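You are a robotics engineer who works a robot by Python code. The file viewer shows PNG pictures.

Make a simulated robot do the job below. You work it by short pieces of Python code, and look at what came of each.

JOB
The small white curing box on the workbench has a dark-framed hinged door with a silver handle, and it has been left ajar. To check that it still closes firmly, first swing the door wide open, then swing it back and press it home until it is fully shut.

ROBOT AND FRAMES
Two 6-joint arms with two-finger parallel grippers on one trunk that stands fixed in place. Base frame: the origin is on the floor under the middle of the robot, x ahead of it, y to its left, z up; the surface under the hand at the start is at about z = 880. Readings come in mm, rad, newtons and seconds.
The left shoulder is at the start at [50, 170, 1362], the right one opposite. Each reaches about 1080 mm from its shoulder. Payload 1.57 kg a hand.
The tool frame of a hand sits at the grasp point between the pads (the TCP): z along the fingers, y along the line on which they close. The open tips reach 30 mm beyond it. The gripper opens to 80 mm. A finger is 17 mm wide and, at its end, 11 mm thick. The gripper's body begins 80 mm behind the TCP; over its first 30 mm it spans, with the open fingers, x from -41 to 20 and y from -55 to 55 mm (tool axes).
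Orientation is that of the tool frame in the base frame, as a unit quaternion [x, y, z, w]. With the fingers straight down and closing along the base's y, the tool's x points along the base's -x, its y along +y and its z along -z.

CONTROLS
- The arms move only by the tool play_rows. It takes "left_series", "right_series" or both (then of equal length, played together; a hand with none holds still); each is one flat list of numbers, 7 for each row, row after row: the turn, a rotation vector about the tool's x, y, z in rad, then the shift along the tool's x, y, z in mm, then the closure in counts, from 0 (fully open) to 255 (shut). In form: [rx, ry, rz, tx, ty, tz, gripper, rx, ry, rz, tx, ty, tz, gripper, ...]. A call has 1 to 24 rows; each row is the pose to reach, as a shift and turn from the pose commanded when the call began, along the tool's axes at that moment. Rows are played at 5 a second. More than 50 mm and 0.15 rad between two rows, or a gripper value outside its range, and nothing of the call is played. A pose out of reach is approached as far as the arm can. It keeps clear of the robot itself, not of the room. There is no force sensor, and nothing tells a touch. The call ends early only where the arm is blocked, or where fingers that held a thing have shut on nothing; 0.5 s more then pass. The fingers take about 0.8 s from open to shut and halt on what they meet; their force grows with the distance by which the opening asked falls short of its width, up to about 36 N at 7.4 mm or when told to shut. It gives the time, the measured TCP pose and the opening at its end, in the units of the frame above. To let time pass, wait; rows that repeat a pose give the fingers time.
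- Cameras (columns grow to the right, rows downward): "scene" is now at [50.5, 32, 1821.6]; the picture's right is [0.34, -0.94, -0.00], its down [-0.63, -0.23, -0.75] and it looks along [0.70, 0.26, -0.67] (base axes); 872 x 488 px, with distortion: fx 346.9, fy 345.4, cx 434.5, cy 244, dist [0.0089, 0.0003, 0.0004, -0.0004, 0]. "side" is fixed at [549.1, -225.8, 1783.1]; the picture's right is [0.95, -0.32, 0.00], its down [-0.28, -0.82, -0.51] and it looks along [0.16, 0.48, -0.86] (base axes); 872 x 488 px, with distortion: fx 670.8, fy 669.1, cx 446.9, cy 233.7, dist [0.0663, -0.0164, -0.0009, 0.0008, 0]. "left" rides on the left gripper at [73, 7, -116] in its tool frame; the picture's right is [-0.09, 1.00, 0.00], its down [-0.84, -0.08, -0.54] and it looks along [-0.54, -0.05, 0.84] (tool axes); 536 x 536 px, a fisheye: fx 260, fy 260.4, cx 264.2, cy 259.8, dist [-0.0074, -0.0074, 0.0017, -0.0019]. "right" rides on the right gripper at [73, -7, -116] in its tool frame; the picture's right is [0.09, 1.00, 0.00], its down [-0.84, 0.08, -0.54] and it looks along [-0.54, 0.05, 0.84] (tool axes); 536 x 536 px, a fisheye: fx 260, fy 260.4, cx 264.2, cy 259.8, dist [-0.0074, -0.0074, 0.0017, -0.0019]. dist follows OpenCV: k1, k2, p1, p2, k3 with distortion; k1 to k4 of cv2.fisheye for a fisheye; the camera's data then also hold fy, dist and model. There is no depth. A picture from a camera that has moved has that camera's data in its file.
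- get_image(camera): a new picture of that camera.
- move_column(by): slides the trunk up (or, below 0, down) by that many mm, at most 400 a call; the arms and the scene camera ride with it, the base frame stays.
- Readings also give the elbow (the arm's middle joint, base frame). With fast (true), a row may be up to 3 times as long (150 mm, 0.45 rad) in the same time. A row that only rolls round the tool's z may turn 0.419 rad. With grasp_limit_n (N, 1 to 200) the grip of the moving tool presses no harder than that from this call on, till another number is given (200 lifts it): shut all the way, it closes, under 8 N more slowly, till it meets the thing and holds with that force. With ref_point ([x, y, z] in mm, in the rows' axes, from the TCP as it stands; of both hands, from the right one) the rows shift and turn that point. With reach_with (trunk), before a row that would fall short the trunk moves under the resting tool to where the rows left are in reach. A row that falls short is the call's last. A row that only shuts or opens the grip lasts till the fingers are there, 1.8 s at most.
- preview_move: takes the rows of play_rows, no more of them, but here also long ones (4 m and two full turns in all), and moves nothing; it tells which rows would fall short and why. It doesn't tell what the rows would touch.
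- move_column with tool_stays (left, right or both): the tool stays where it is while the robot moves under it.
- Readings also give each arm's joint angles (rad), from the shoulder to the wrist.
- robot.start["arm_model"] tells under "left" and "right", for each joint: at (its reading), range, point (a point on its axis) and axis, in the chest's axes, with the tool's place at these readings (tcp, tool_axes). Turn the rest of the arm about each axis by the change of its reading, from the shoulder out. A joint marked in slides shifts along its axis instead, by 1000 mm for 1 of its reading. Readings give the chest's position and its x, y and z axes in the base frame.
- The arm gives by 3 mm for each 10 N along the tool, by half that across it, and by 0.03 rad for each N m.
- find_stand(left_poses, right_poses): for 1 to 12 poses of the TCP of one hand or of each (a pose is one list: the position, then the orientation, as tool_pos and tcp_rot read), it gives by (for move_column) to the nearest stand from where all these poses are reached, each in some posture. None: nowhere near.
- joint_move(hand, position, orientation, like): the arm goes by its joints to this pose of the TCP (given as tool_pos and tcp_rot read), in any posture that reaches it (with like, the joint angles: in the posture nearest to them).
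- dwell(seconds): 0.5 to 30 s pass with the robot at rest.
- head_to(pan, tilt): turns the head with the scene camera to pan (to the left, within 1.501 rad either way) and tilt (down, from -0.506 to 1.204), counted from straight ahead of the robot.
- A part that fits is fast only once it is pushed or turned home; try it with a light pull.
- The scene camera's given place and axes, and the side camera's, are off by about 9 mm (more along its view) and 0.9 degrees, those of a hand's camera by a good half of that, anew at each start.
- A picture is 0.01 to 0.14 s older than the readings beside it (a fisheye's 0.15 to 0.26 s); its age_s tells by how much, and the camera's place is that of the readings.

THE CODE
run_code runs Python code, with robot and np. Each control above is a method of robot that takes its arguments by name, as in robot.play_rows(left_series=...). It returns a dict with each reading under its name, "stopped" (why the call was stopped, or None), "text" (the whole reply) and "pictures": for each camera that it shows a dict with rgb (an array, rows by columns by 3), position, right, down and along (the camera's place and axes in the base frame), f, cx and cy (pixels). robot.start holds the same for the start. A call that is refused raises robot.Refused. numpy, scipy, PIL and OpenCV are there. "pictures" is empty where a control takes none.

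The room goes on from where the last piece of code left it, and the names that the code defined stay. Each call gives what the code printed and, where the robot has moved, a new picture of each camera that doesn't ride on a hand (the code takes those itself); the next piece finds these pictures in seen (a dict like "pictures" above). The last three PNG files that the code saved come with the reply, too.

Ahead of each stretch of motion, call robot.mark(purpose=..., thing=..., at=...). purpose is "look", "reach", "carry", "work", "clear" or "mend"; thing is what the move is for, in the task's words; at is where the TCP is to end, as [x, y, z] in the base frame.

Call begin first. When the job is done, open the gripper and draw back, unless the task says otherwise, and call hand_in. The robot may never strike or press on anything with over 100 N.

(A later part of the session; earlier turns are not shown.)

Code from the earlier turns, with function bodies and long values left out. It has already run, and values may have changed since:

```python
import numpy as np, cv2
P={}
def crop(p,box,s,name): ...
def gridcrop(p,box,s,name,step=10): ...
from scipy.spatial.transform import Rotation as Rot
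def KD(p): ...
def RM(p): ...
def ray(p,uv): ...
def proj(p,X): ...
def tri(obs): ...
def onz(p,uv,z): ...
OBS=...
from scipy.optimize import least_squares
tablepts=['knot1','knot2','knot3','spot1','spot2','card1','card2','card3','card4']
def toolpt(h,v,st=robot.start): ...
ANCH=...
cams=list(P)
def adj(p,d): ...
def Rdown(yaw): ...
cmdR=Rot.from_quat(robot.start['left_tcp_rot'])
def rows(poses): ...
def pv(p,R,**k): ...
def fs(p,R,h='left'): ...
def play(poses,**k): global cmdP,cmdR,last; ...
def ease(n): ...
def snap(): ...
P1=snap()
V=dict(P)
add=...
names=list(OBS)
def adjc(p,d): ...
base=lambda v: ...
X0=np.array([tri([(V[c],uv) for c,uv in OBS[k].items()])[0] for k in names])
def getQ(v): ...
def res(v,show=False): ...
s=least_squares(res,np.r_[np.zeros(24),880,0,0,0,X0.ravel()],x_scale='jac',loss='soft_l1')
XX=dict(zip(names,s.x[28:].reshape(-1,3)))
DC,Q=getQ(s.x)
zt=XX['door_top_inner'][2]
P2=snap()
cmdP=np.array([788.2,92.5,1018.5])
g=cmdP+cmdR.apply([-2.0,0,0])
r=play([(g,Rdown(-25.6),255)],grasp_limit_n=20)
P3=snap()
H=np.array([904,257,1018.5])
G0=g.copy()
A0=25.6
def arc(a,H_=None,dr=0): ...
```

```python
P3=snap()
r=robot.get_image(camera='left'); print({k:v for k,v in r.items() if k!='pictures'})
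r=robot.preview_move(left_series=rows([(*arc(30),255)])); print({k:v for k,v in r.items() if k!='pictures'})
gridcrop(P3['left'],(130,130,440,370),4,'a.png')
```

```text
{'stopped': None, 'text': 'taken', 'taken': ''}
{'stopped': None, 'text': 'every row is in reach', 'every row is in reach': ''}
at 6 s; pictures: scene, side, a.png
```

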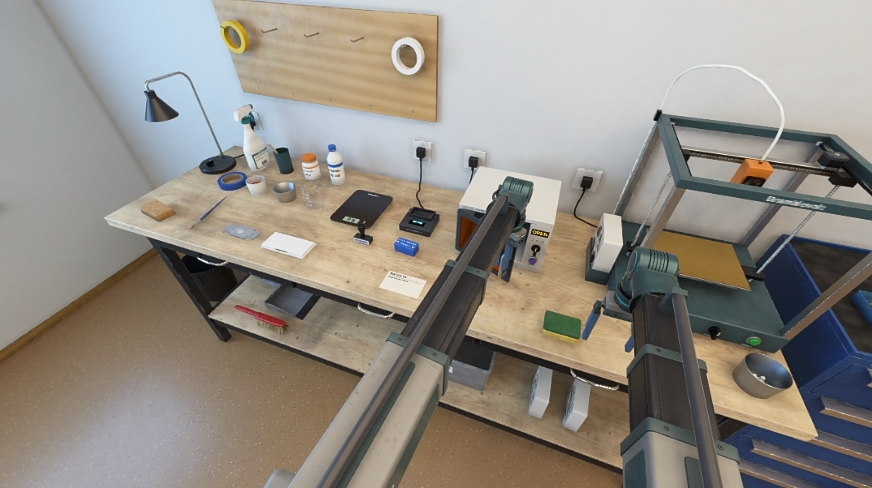

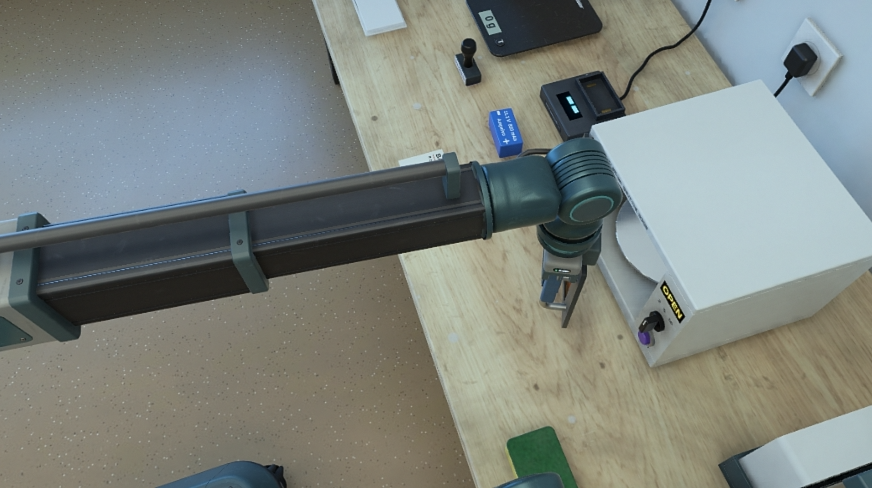

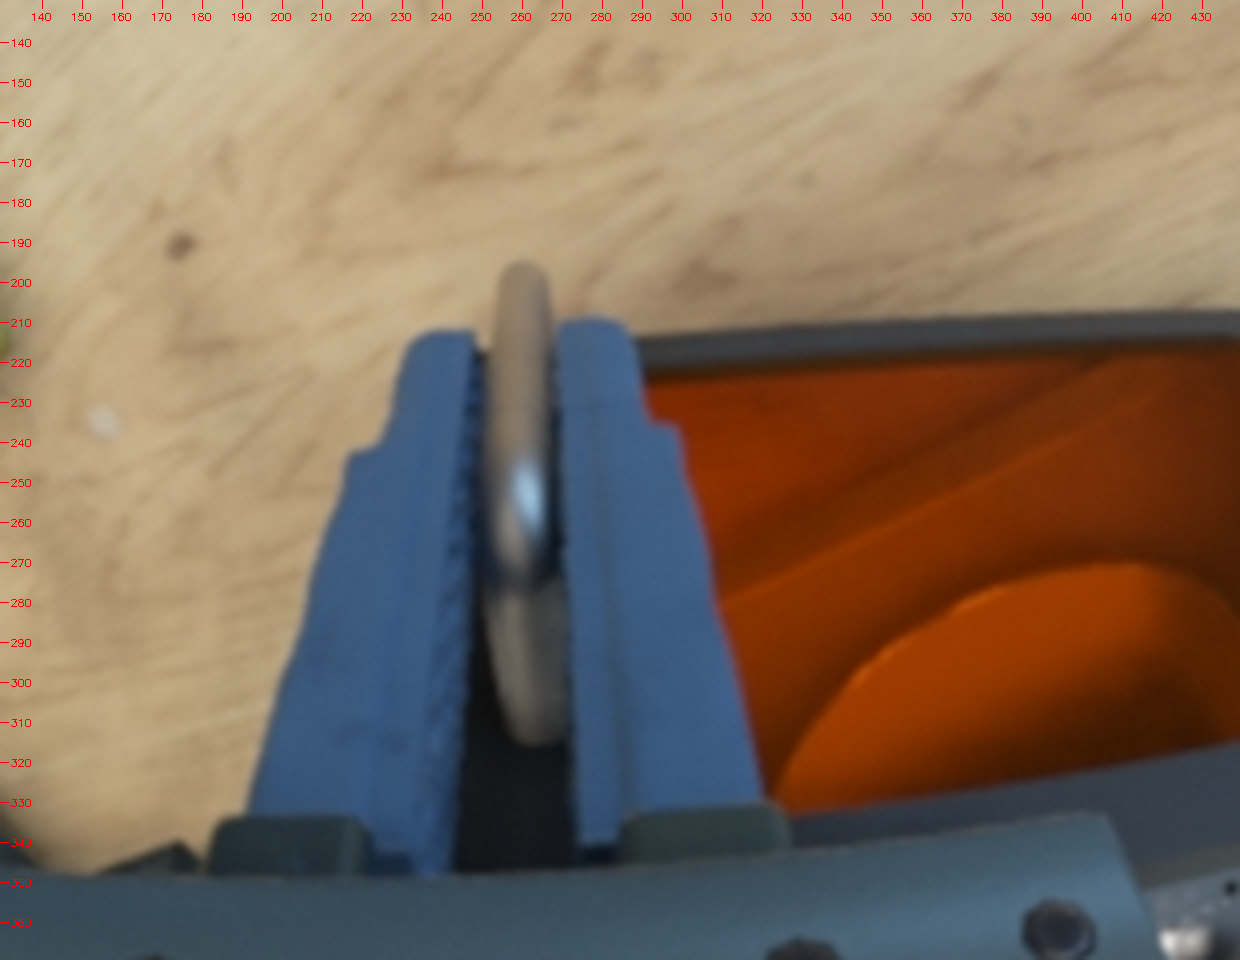

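```python
robot.mark(purpose='work',thing='curing box door: swing it wide open',at=list(map(float,arc(80)[0])))
r=play([(*arc(A0+(80-A0)*u),255) for u in ease(14)]); print(r['text'])
P4=snap(); S4=r
gridcrop(P4['left'],(130,130,536,400),3,'a.png')
gridcrop(P4['right'],(310,150,536,400),4,'c.png')
def shift(a,b,box):
    f=lambda p:cv2.cvtColor(p['rgb'][box[1]:box[3],box[0]:box[2]],cv2.COLOR_RGB2GRAY).astype(np.float32)
    W=np.eye(2,3,dtype=np.float32)
    _,W=cv2.findTransformECC(f(a),f(b),W,cv2.MOTION_TRANSLATION,(3,100,1e-5),None,3); return W[:,2]
print('box shift px',shift(P['side'],P4['side'],(630,270,720,375)),shift(P['side'],P4['side'],(730,70,790,110)))
```

```text
stopped None | cmd [ 703.18  253.43 1018.5 ] meas [703.2, 255.0, 1020.0] err(tool) [ 1.54  0.29 -1.5 ] rot err mrad [ 1.78 -4.1   0.38] grip 9.9
time: 8.9
left_tool_pos: [703.2, 255.0, 1020.0]
left_tcp_rot: [0.643, 0.766, -0.002, 0.001]
left_grip_width: 9.9
left_joint angles: [0.129, 0.0, 0.108, 0.148, 0.002, -1.571, -1.527]
left_elbow: [601.8, 242.9, 1241.4]
right_tool_pos: [629.5, -182.5, 1018.2]
right_tcp_rot: [-0.001, 1.0, 0.001, -0.001]
right_grip_width: 80.0
right_joint angles: [0.023, 0.0, 0.089, 0.089, 0.0, -1.571, -0.023]
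right_elbow: [528.0, -184.7, 1240.4]
left joints allow a turn about the tool's z of: [1.396, -4.538]
trunk travel left (down, up): [-745.0, 225.0]
chest position: [1.0, 0.8, 1239.5]
chest axes: [[1.0, 0.0, -0.0014], [0.0, 1.0, -0.0004], [0.0014, 0.0004, 1.0]]
head pan, tilt: [0.351, 0.728]
box shift px [ 0.02 -0.08] [ 0.01 -0.05]
at 9 s; pictures: scene, side, a.png, c.png
```

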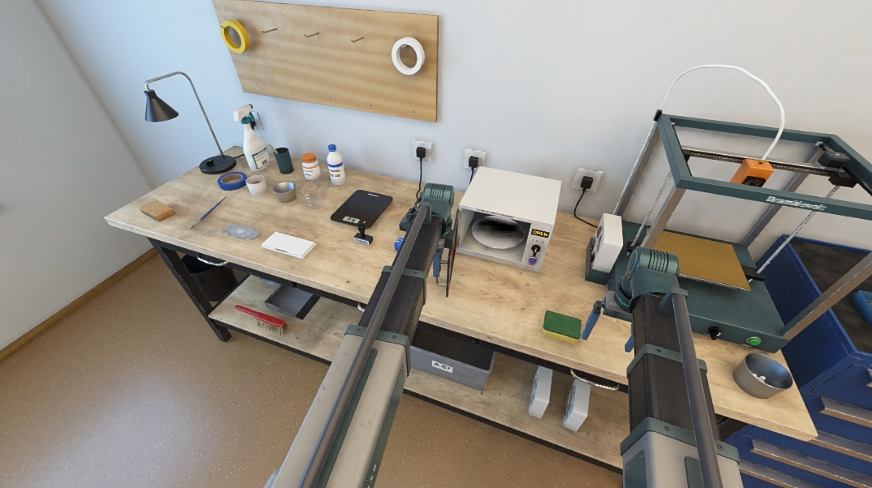

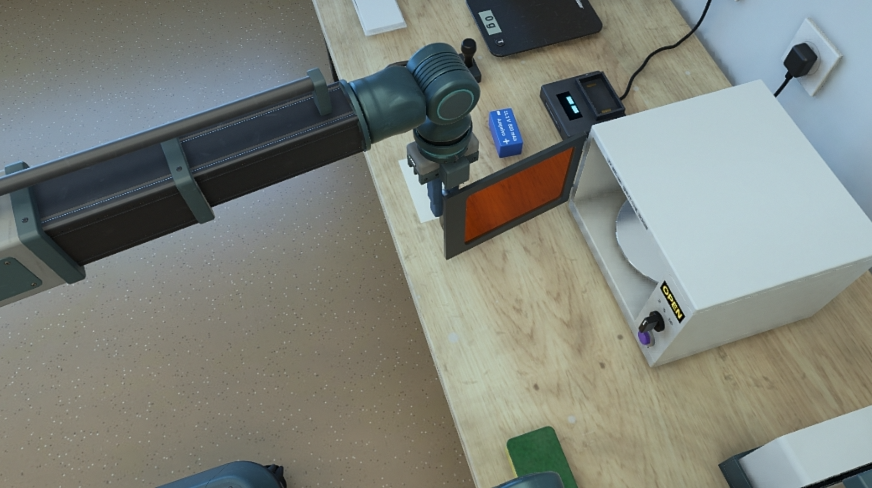

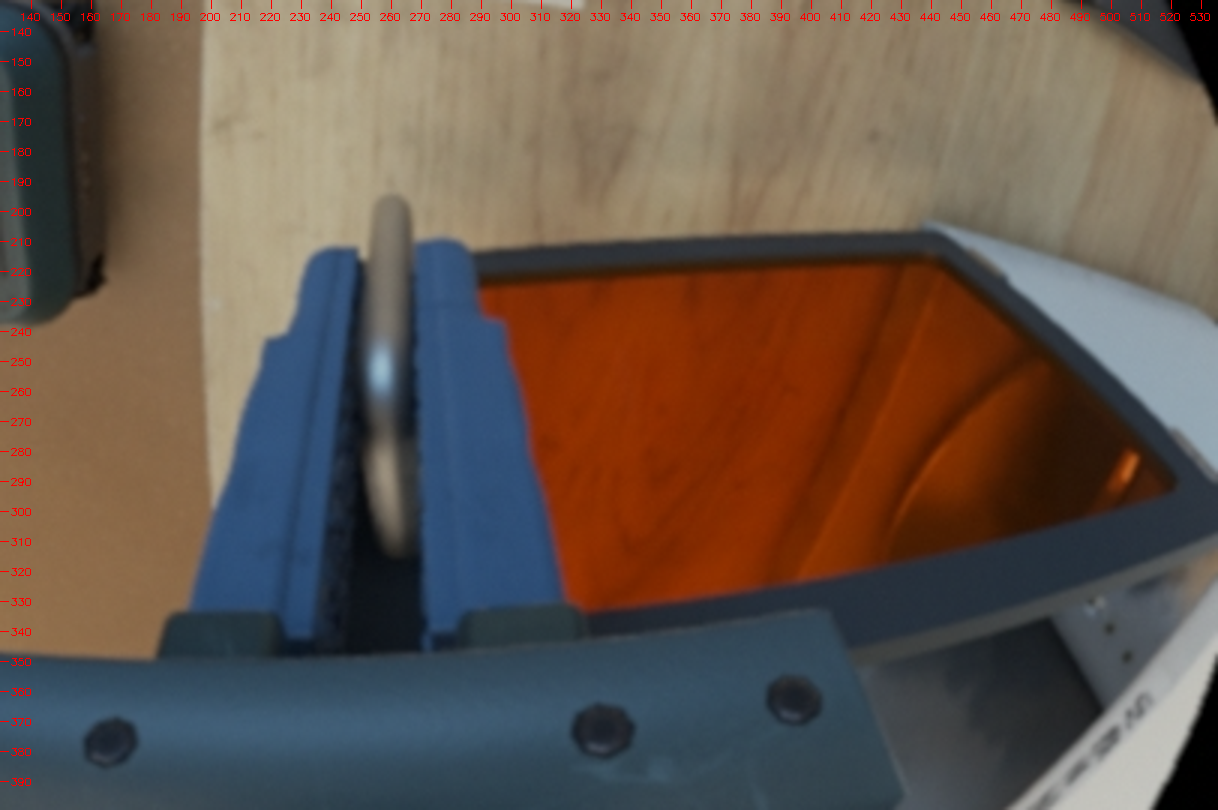

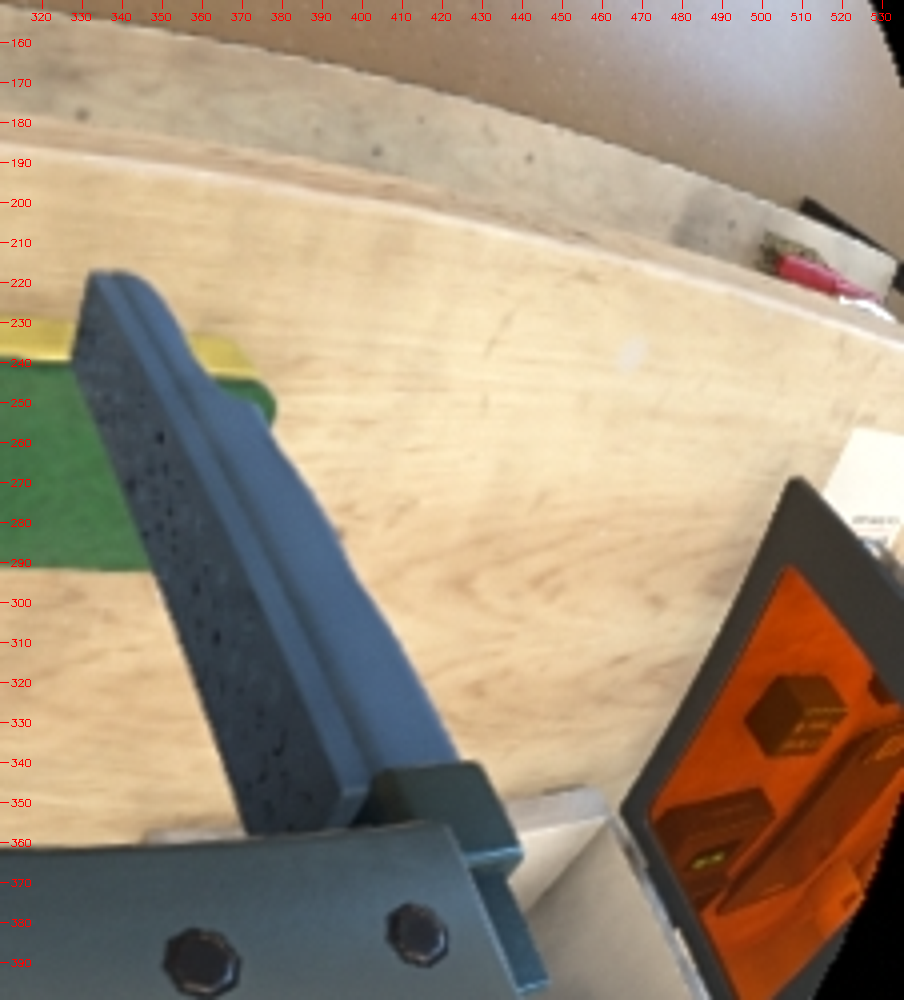

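```python
robot.mark(purpose='work',thing='curing box door: swing it wide open',at=list(map(float,arc(101)[0])))
cur=80
for a,n in [(91,4),(96,2),(101,2)]:
    r=play([(*arc(cur+(a-cur)*u),255) for u in ease(n)]); cur=a
    P5={c:robot.get_image(camera=c)['pictures'][c] for c in ['side','left']}
    e=cmdR.inv().apply(np.array(r['left_tool_pos'])-cmdP); er=(cmdR.inv()*Rot.from_quat(r['left_tcp_rot'])).magnitude()
    bs=shift(P['side'],P5['side'],(630,270,720,375)); sl=shift(P4['left'],P5['left'],(325,310,400,332))
    print(a,'box',bs,'door in hand',sl)
    if r['stopped'] or e[0]<-2.6 or er>0.013 or np.abs(bs).max()>0.5 or abs(sl[1])>1.5: break
gridcrop(P5['left'],(130,130,536,400),3,'a.png')
```

```text
stopped None | cmd [ 706.19  291.81 1018.5 ] meas [704.5, 292.7, 1017.0] err(tool) [ 0.86 -1.71  1.5 ] rot err mrad [ 0.    0.   -3.31] grip 9.9
91 box [-0.09 -0.23] door in hand [27.03 -3.13]
at 10 s; pictures: scene, side, a.png
```

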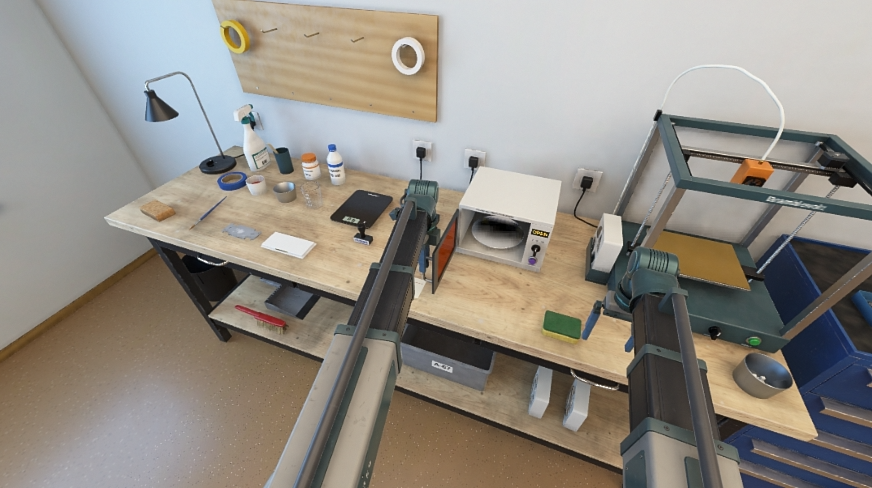

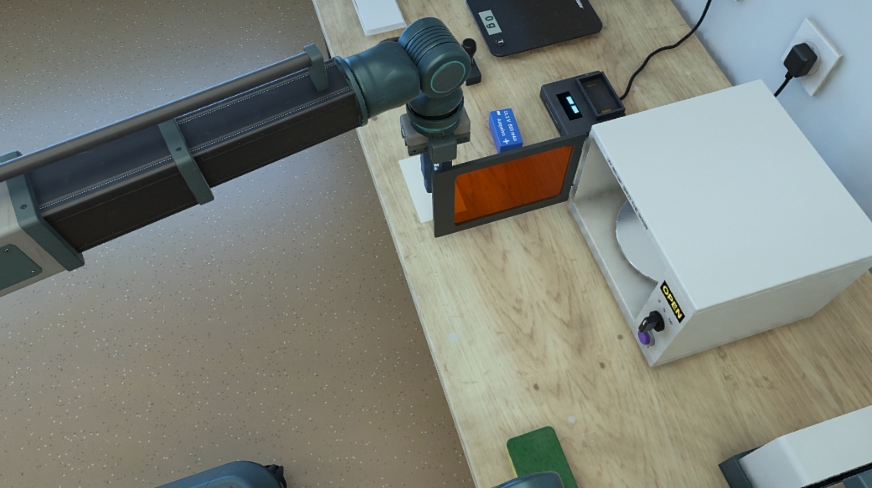

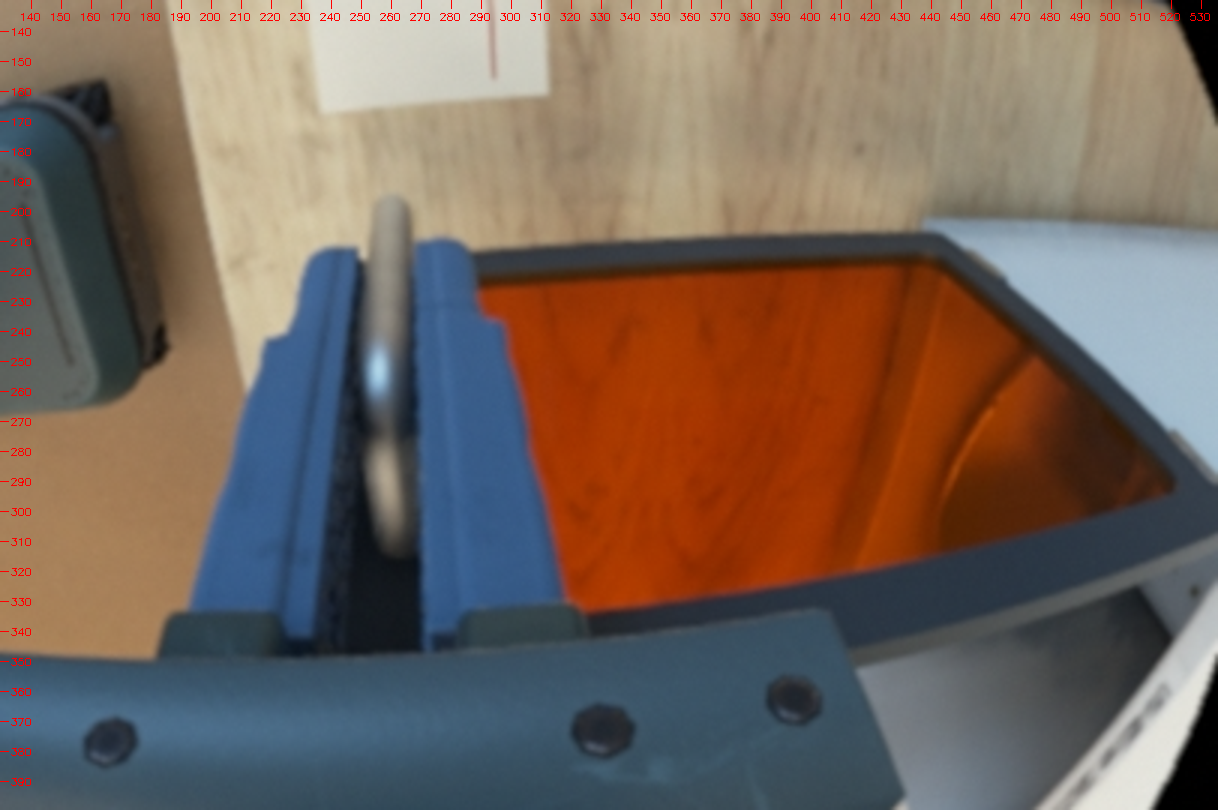

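```python
def edge(p):
    a=p['rgb'][305:338,345:365].astype(float); d=(a[...,0]-a[...,2]).mean(1); t=(d[:5].mean()+d.min())/2
    i=np.argmax(d<t); return 305+i-1+(d[i-1]-t)/(d[i-1]-d[i])
e0=edge(P4['left']); print(edge(P3['left']),e0,edge(P5['left']))
robot.mark(purpose='work',thing='curing box door: swing it wide open',at=list(map(float,arc(101)[0])))
for a,n in [(96,2),(101,2)]:
    r=play([(*arc(cur+(a-cur)*u),255) for u in ease(n)]); cur=a
    P5={c:robot.get_image(camera=c)['pictures'][c] for c in ['side','left']}
    e=cmdR.inv().apply(np.array(r['left_tool_pos'])-cmdP); er=(cmdR.inv()*Rot.from_quat(r['left_tcp_rot'])).magnitude()
    bs=shift(P['side'],P5['side'],(630,270,720,375)); sl=edge(P5['left'])-e0
    print(a,'box',bs,'door in hand',sl)
    if r['stopped'] or e[0]<-2.6 or er>0.013 or np.abs(bs).max()>0.7 or abs(sl)>1.5: break
gridcrop(P5['left'],(130,130,536,400),3,'a.png')
gridcrop(P5['side'],(390,80,630,260),5,'b.png')
```

```text
328.1115979381443 330.02114803625375 329.8281036834925
stopped None | cmd [ 709.98  308.92 1018.5 ] meas [709.4, 311.5, 1018.4] err(tool) [ 2.51 -0.84  0.1 ] rot err mrad [-1.49 -1.34 -2.83] grip 9.9
96 box [-0.08 -0.23] door in hand -0.09686642705833037
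stopped None | cmd [ 715.24  325.63 1018.5 ] meas [714.3, 329.1, 1017.9] err(tool) [ 3.22 -1.59  0.6 ] rot err mrad [ 1.54  1.27 -2.22] grip 9.9
101 box [-0.07 -0.24] door in hand 0.0515404416979095
at 12 s; pictures: scene, side, a.png, b.png
```

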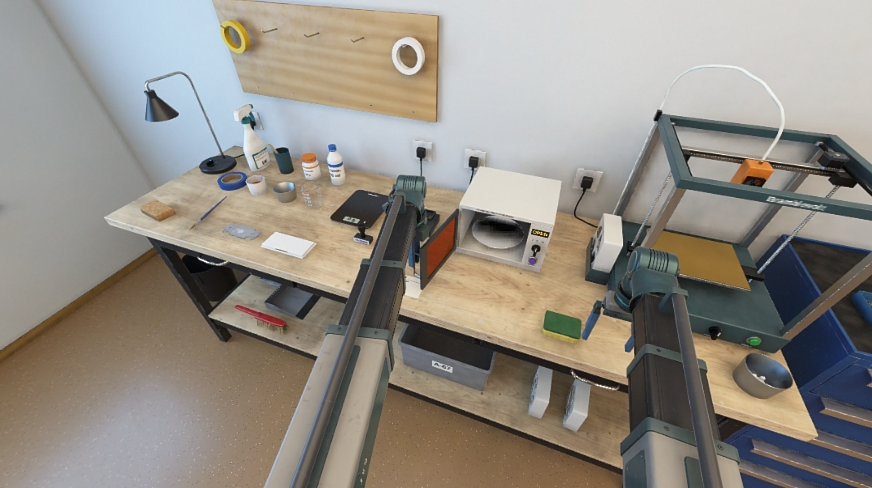

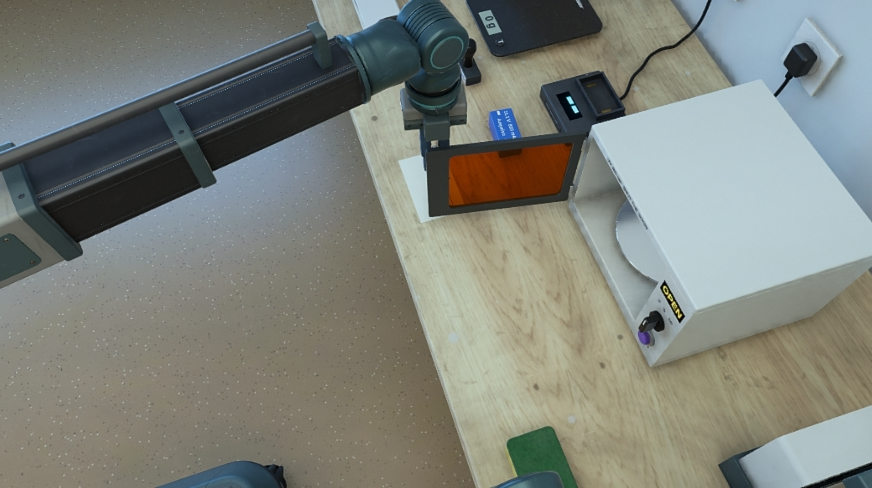

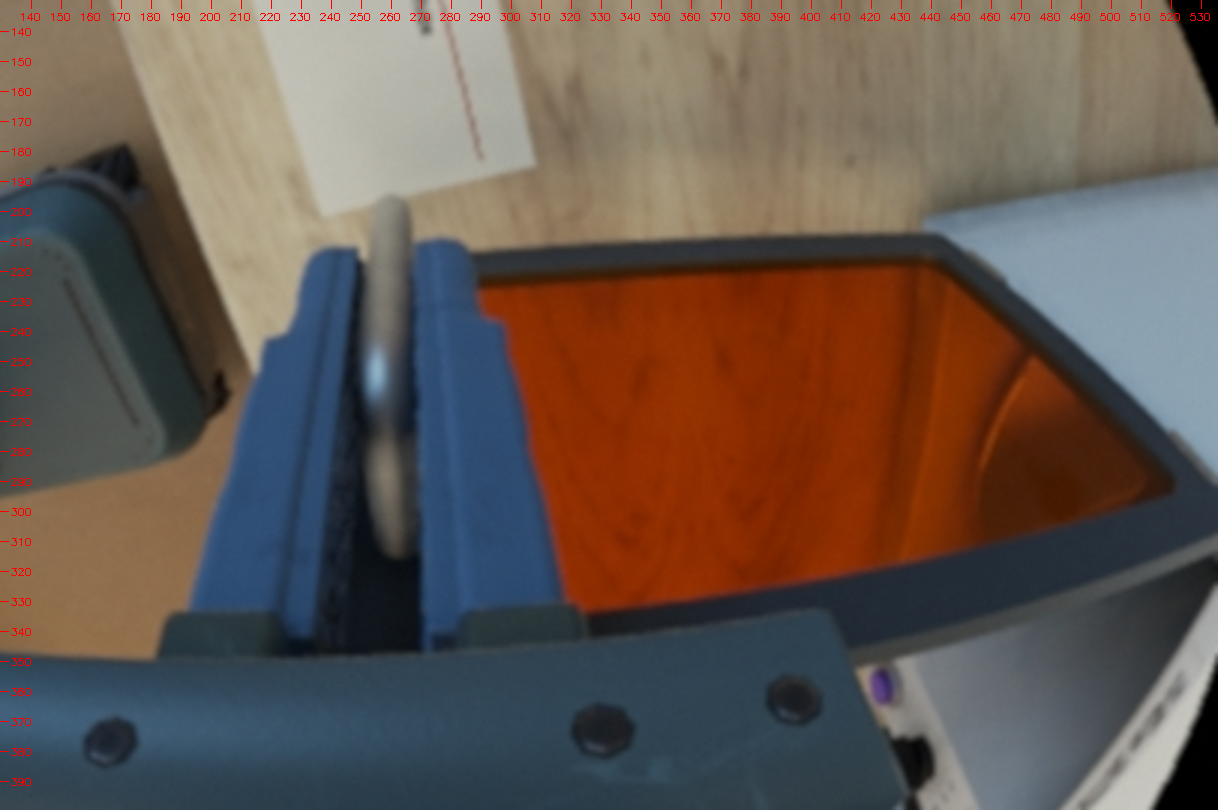

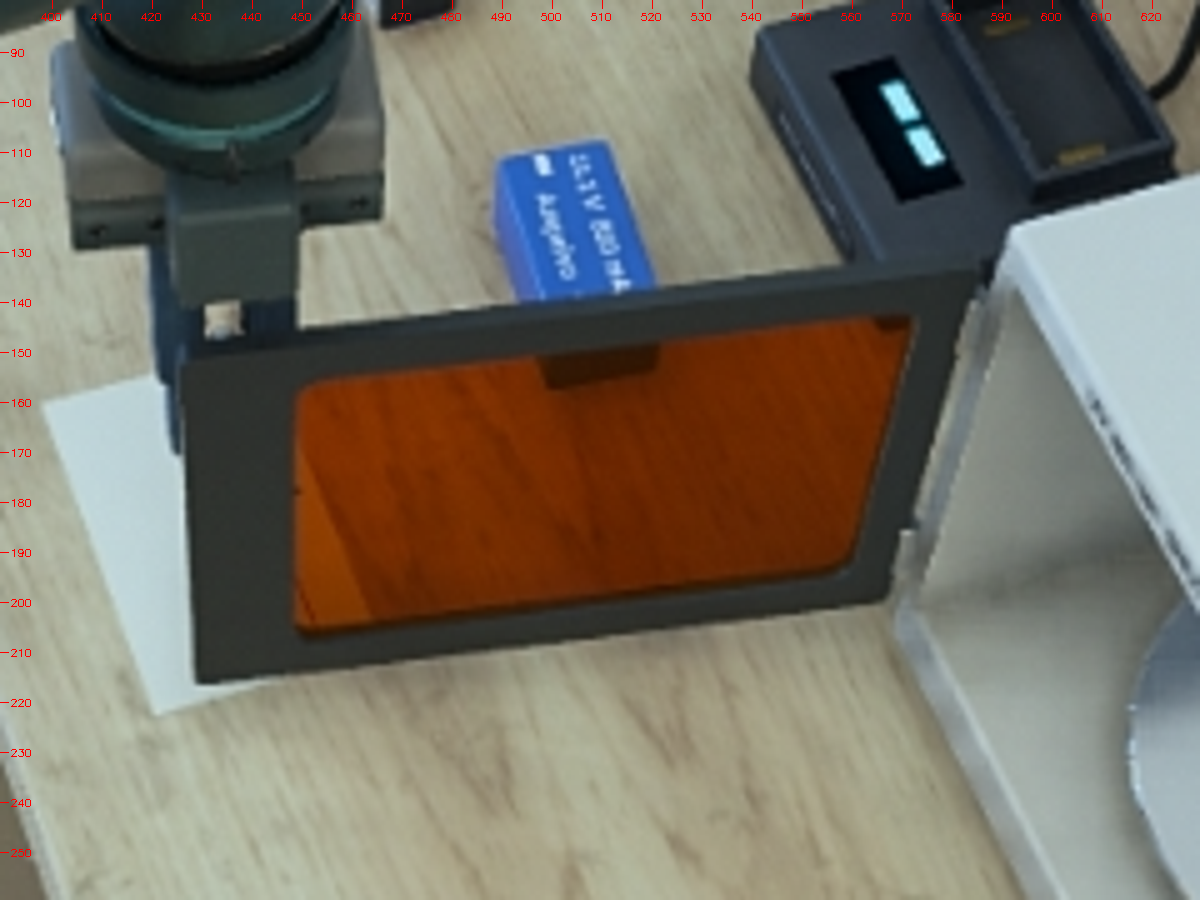

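```python
a=onz(Q['side'],(426.3,152),1068);b=onz(Q['side'],(585.5,133.5),1068); d=a-b
print(a,b,'door angle',np.degrees(np.arctan2(-d[0],-d[1])))
robot.mark(purpose='work',thing='curing box door: swing it wide open',at=list(map(float,arc(107)[0])))
r=play([(*arc(cur+(107-cur)*u),255) for u in ease(3)]); cur=107
P6=snap()
print('box',shift(P['side'],P6['side'],(630,270,720,375)),'door in hand',edge(P6['left'])-e0)
gridcrop(P6['left'],(130,130,536,400),3,'a.png')
gridcrop(P6['side'],(390,80,630,260),5,'b.png')
```

```text
[ 692.13  296.67 1068.  ] [ 903.18  257.18 1068.  ] door angle 100.59810617971351
stopped None | cmd [ 723.45  344.99 1018.5 ] meas [723.2, 348.3, 1018.9] err(tool) [ 3.1  -1.21 -0.4 ] rot err mrad [ 2.8  -0.42 -1.31] grip 9.9
box [-0.06 -0.23] door in hand 0.15693044818465296
at 13 s; pictures: scene, side, a.png, b.png
```

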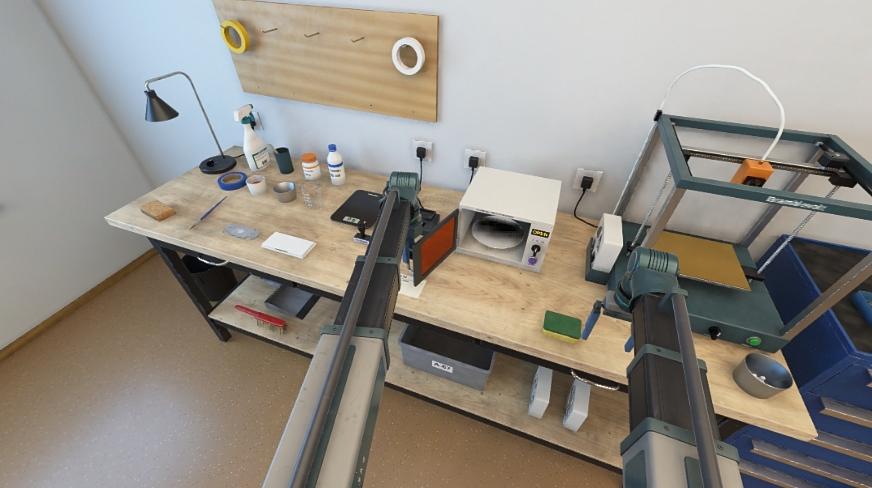

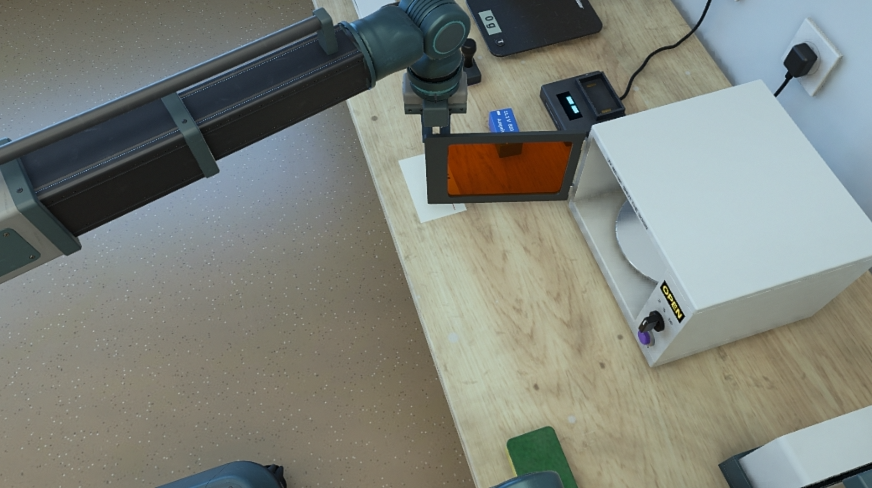

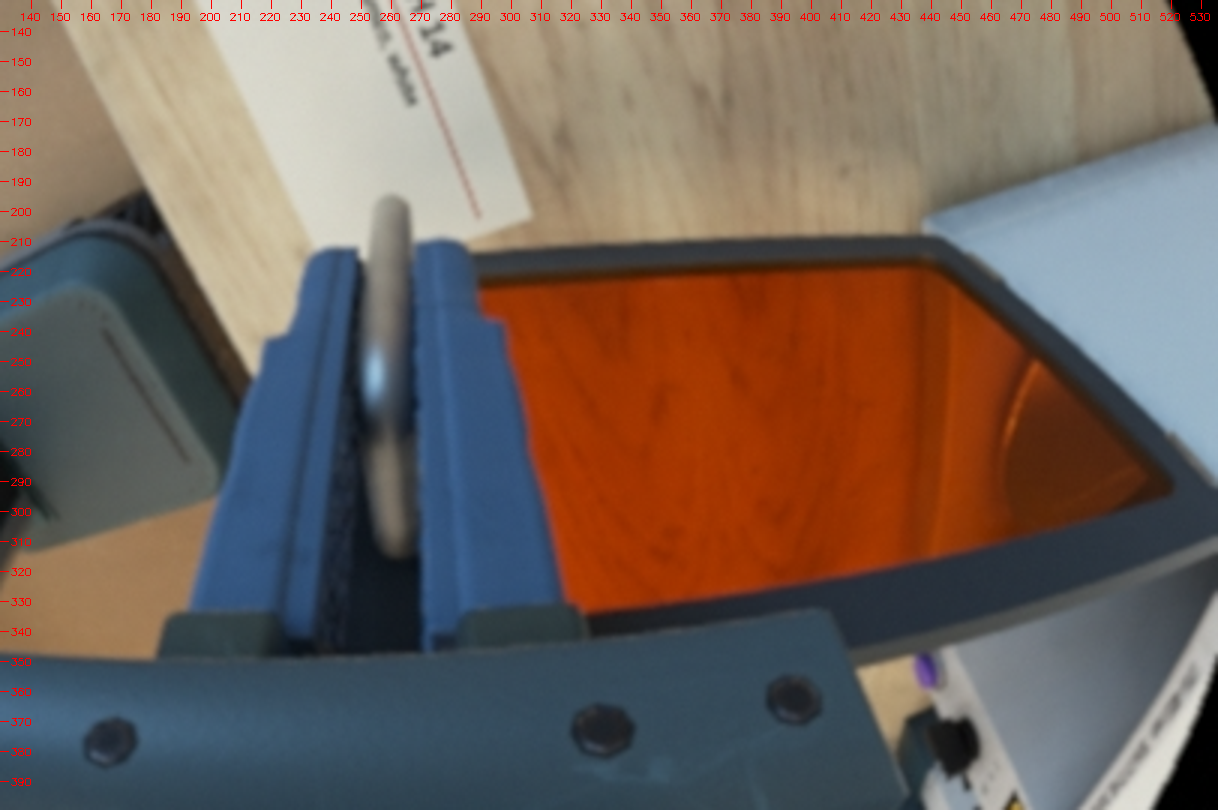

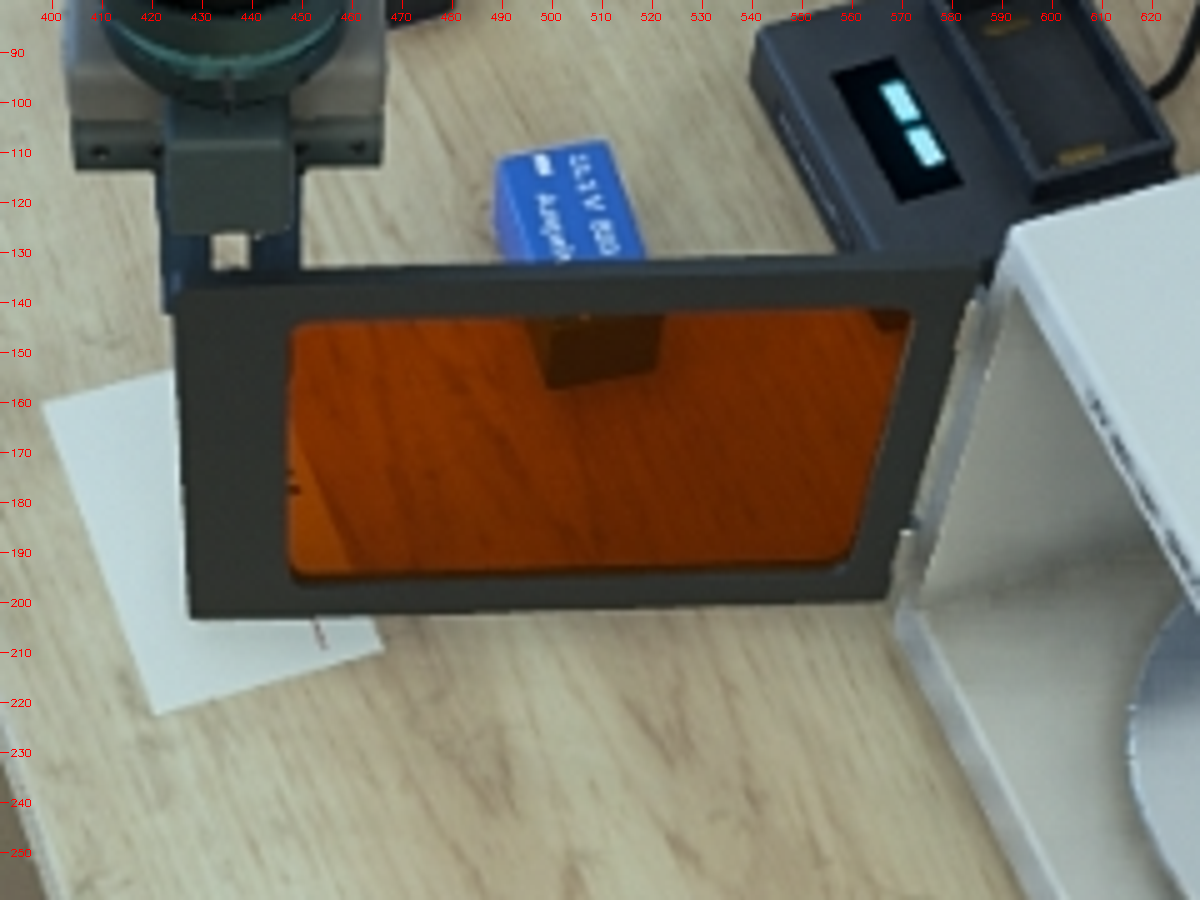

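```python
robot.mark(purpose='work',thing='curing box door: swing it back and press it home',at=list(map(float,arc(0)[0])))
r=play([(*arc(cur+(0.3-cur)*u),255) for u in ease(24)]); cur=0.3
print(r['text'])
P7=snap()
print('box',shift(P['side'],P7['side'],(690,280,760,375)),shift(P['side'],P7['side'],(730,70,790,110)),'door in hand',edge(P7['left'])-e0)
gridcrop(P7['left'],(130,130,536,400),3,'a.png')
gridcrop(P7['side'],(560,200,740,380),6,'b.png')
gridcrop(P7['scene'],(440,160,580,290),8,'c.png')
```

```text
stopped None | cmd [ 871.61   58.78 1018.5 ] meas [873.2, 59.9, 1018.8] err(tool) [-1.59  1.13 -0.3 ] rot err mrad [0.   0.   0.76] grip 9.9
time: 17.9
left_tool_pos: [873.2, 59.9, 1018.8]
left_tcp_rot: [0.003, 1.0, 0.0, 0.0]
left_grip_width: 9.9
left_joint angles: [-0.133, 0.0, 0.197, 0.232, 0.0, -1.569, 0.129]
left_elbow: [773.2, 75.7, 1240.2]
right_tool_pos: [629.9, -181.7, 1019.5]
right_tcp_rot: [-0.001, 1.0, 0.001, -0.001]
right_grip_width: 80.0
right_joint angles: [0.021, 0.0, 0.089, 0.089, 0.0, -1.571, -0.021]
right_elbow: [528.7, -179.4, 1236.6]
left joints allow a turn about the tool's z of: [3.142, -2.793]
trunk travel left (down, up): [-745.0, 225.0]
chest position: [0.8, 0.6, 1239.6]
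chest axes: [[1.0, -0.0001, -0.0013], [0.0001, 1.0, -0.0002], [0.0013, 0.0002, 1.0]]
head pan, tilt: [0.351, 0.728]
box [ 0.05 -0.25] [ 0.19 -0.24] door in hand -1.6540594286587975
at 18 s; pictures: scene, side, a.png, b.png, c.png
```

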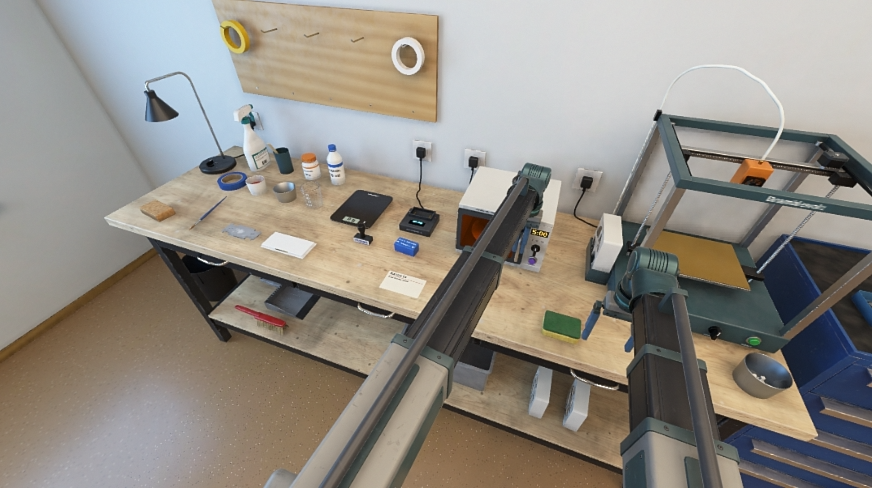

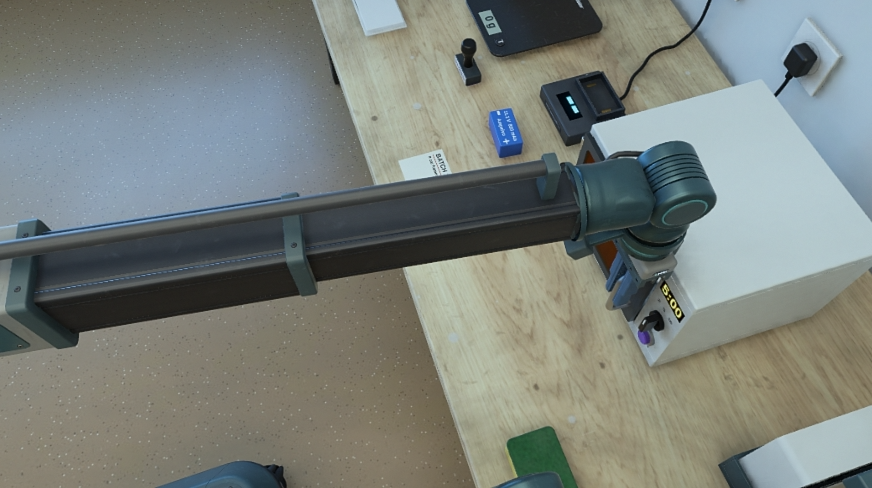

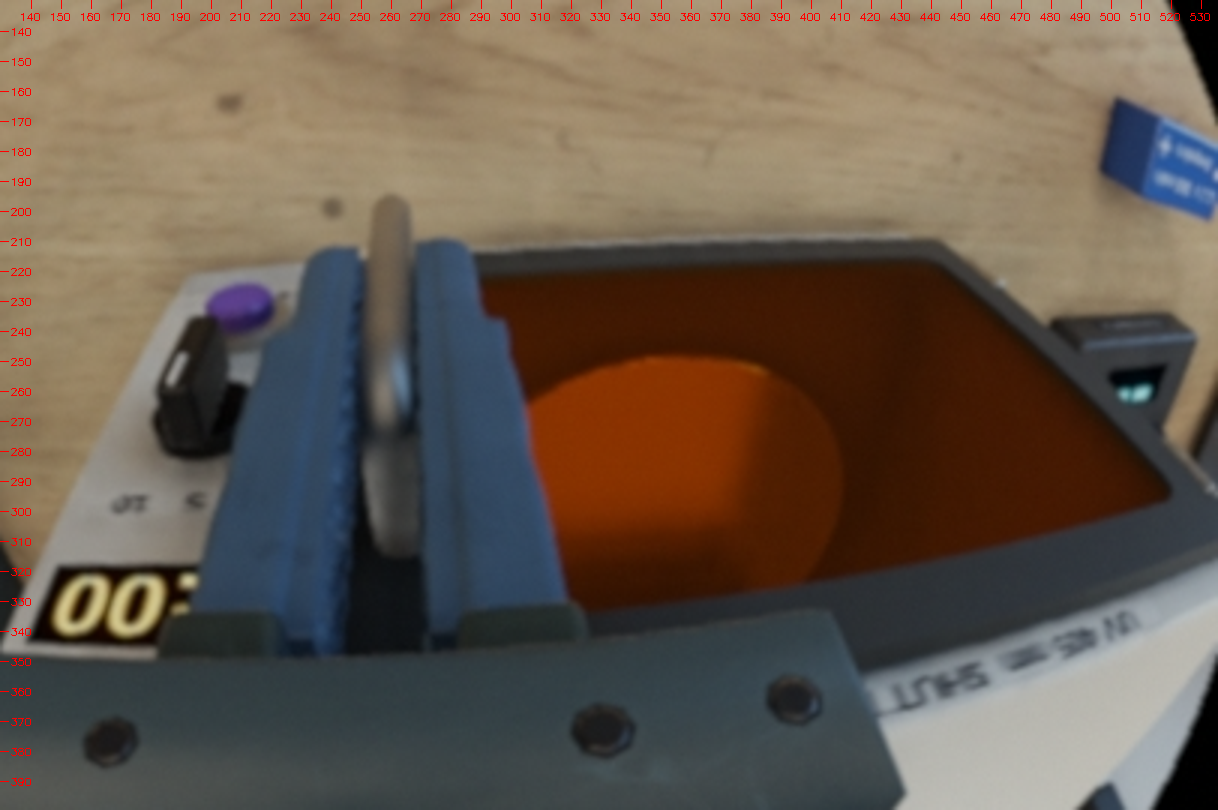

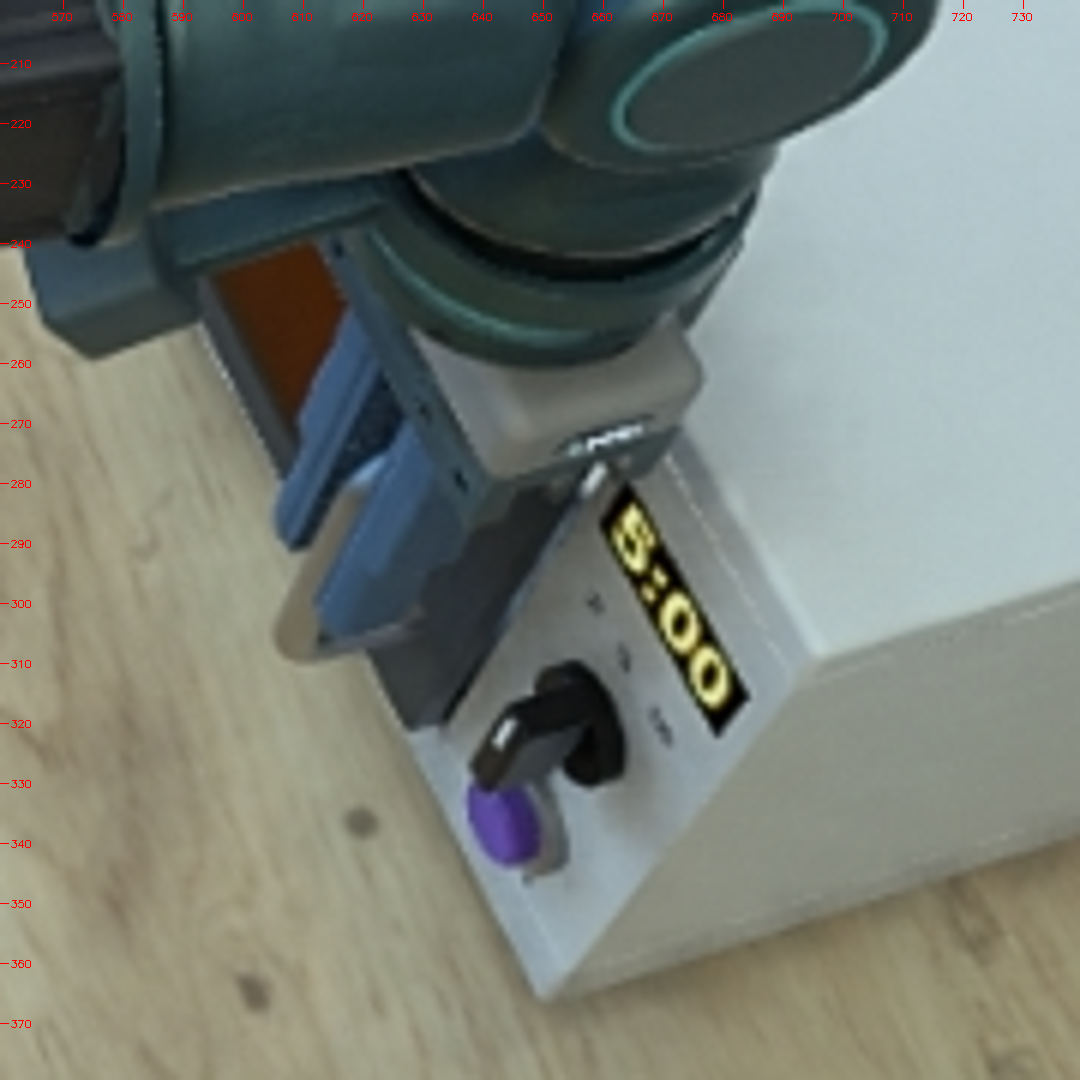

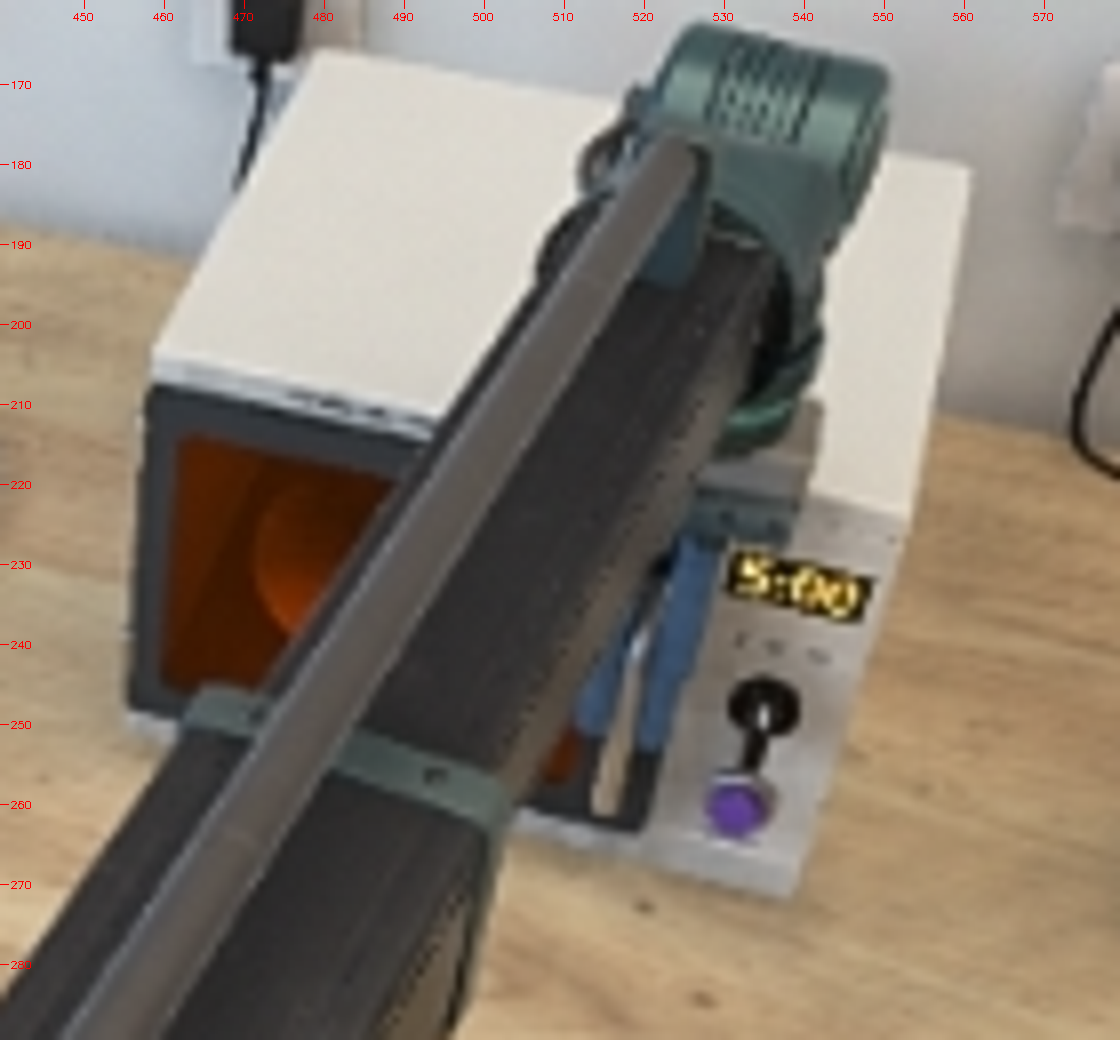

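```python
p0=cmdP.copy(); p1=p0+[3.5,-0.3,0]
robot.mark(purpose='work',thing='curing box door: press it home',at=list(map(float,p1)))
r=play([(p0+(p1-p0)*u,Rdown(-0.3*(1-u)),255) for u in ease(3)])
print(r['left_joint angles'])
P8=snap()
print('box',shift(P['side'],P8['side'],(690,280,760,375)),shift(P['side'],P8['side'],(730,70,790,110)),'door in hand',edge(P8['left'])-e0)
print('door corner',shift(P7['side'],P8['side'],(620,312,636,326)),'knob in hand cam',shift(P7['left'],P8['left'],(175,220,215,285)))
gridcrop(P8['left'],(130,130,536,400),3,'a.png')
gridcrop(P8['side'],(560,200,740,380),6,'b.png')
```

```text
stopped None | cmd [ 875.11   58.48 1018.5 ] meas [873.4, 60.1, 1019.0] err(tool) [ 1.71  1.62 -0.5 ] rot err mrad [0. 0. 0.] grip 9.9
[-0.134, 0.0, 0.197, 0.232, -0.002, -1.571, 0.133]
box [ 0.1  -0.29] [ 0.2  -0.24] door in hand -1.5887950950772733
door corner [ 0.45 -0.17] knob in hand cam [-0.25 -0.74]
at 19 s; pictures: scene, side, a.png, b.png
```

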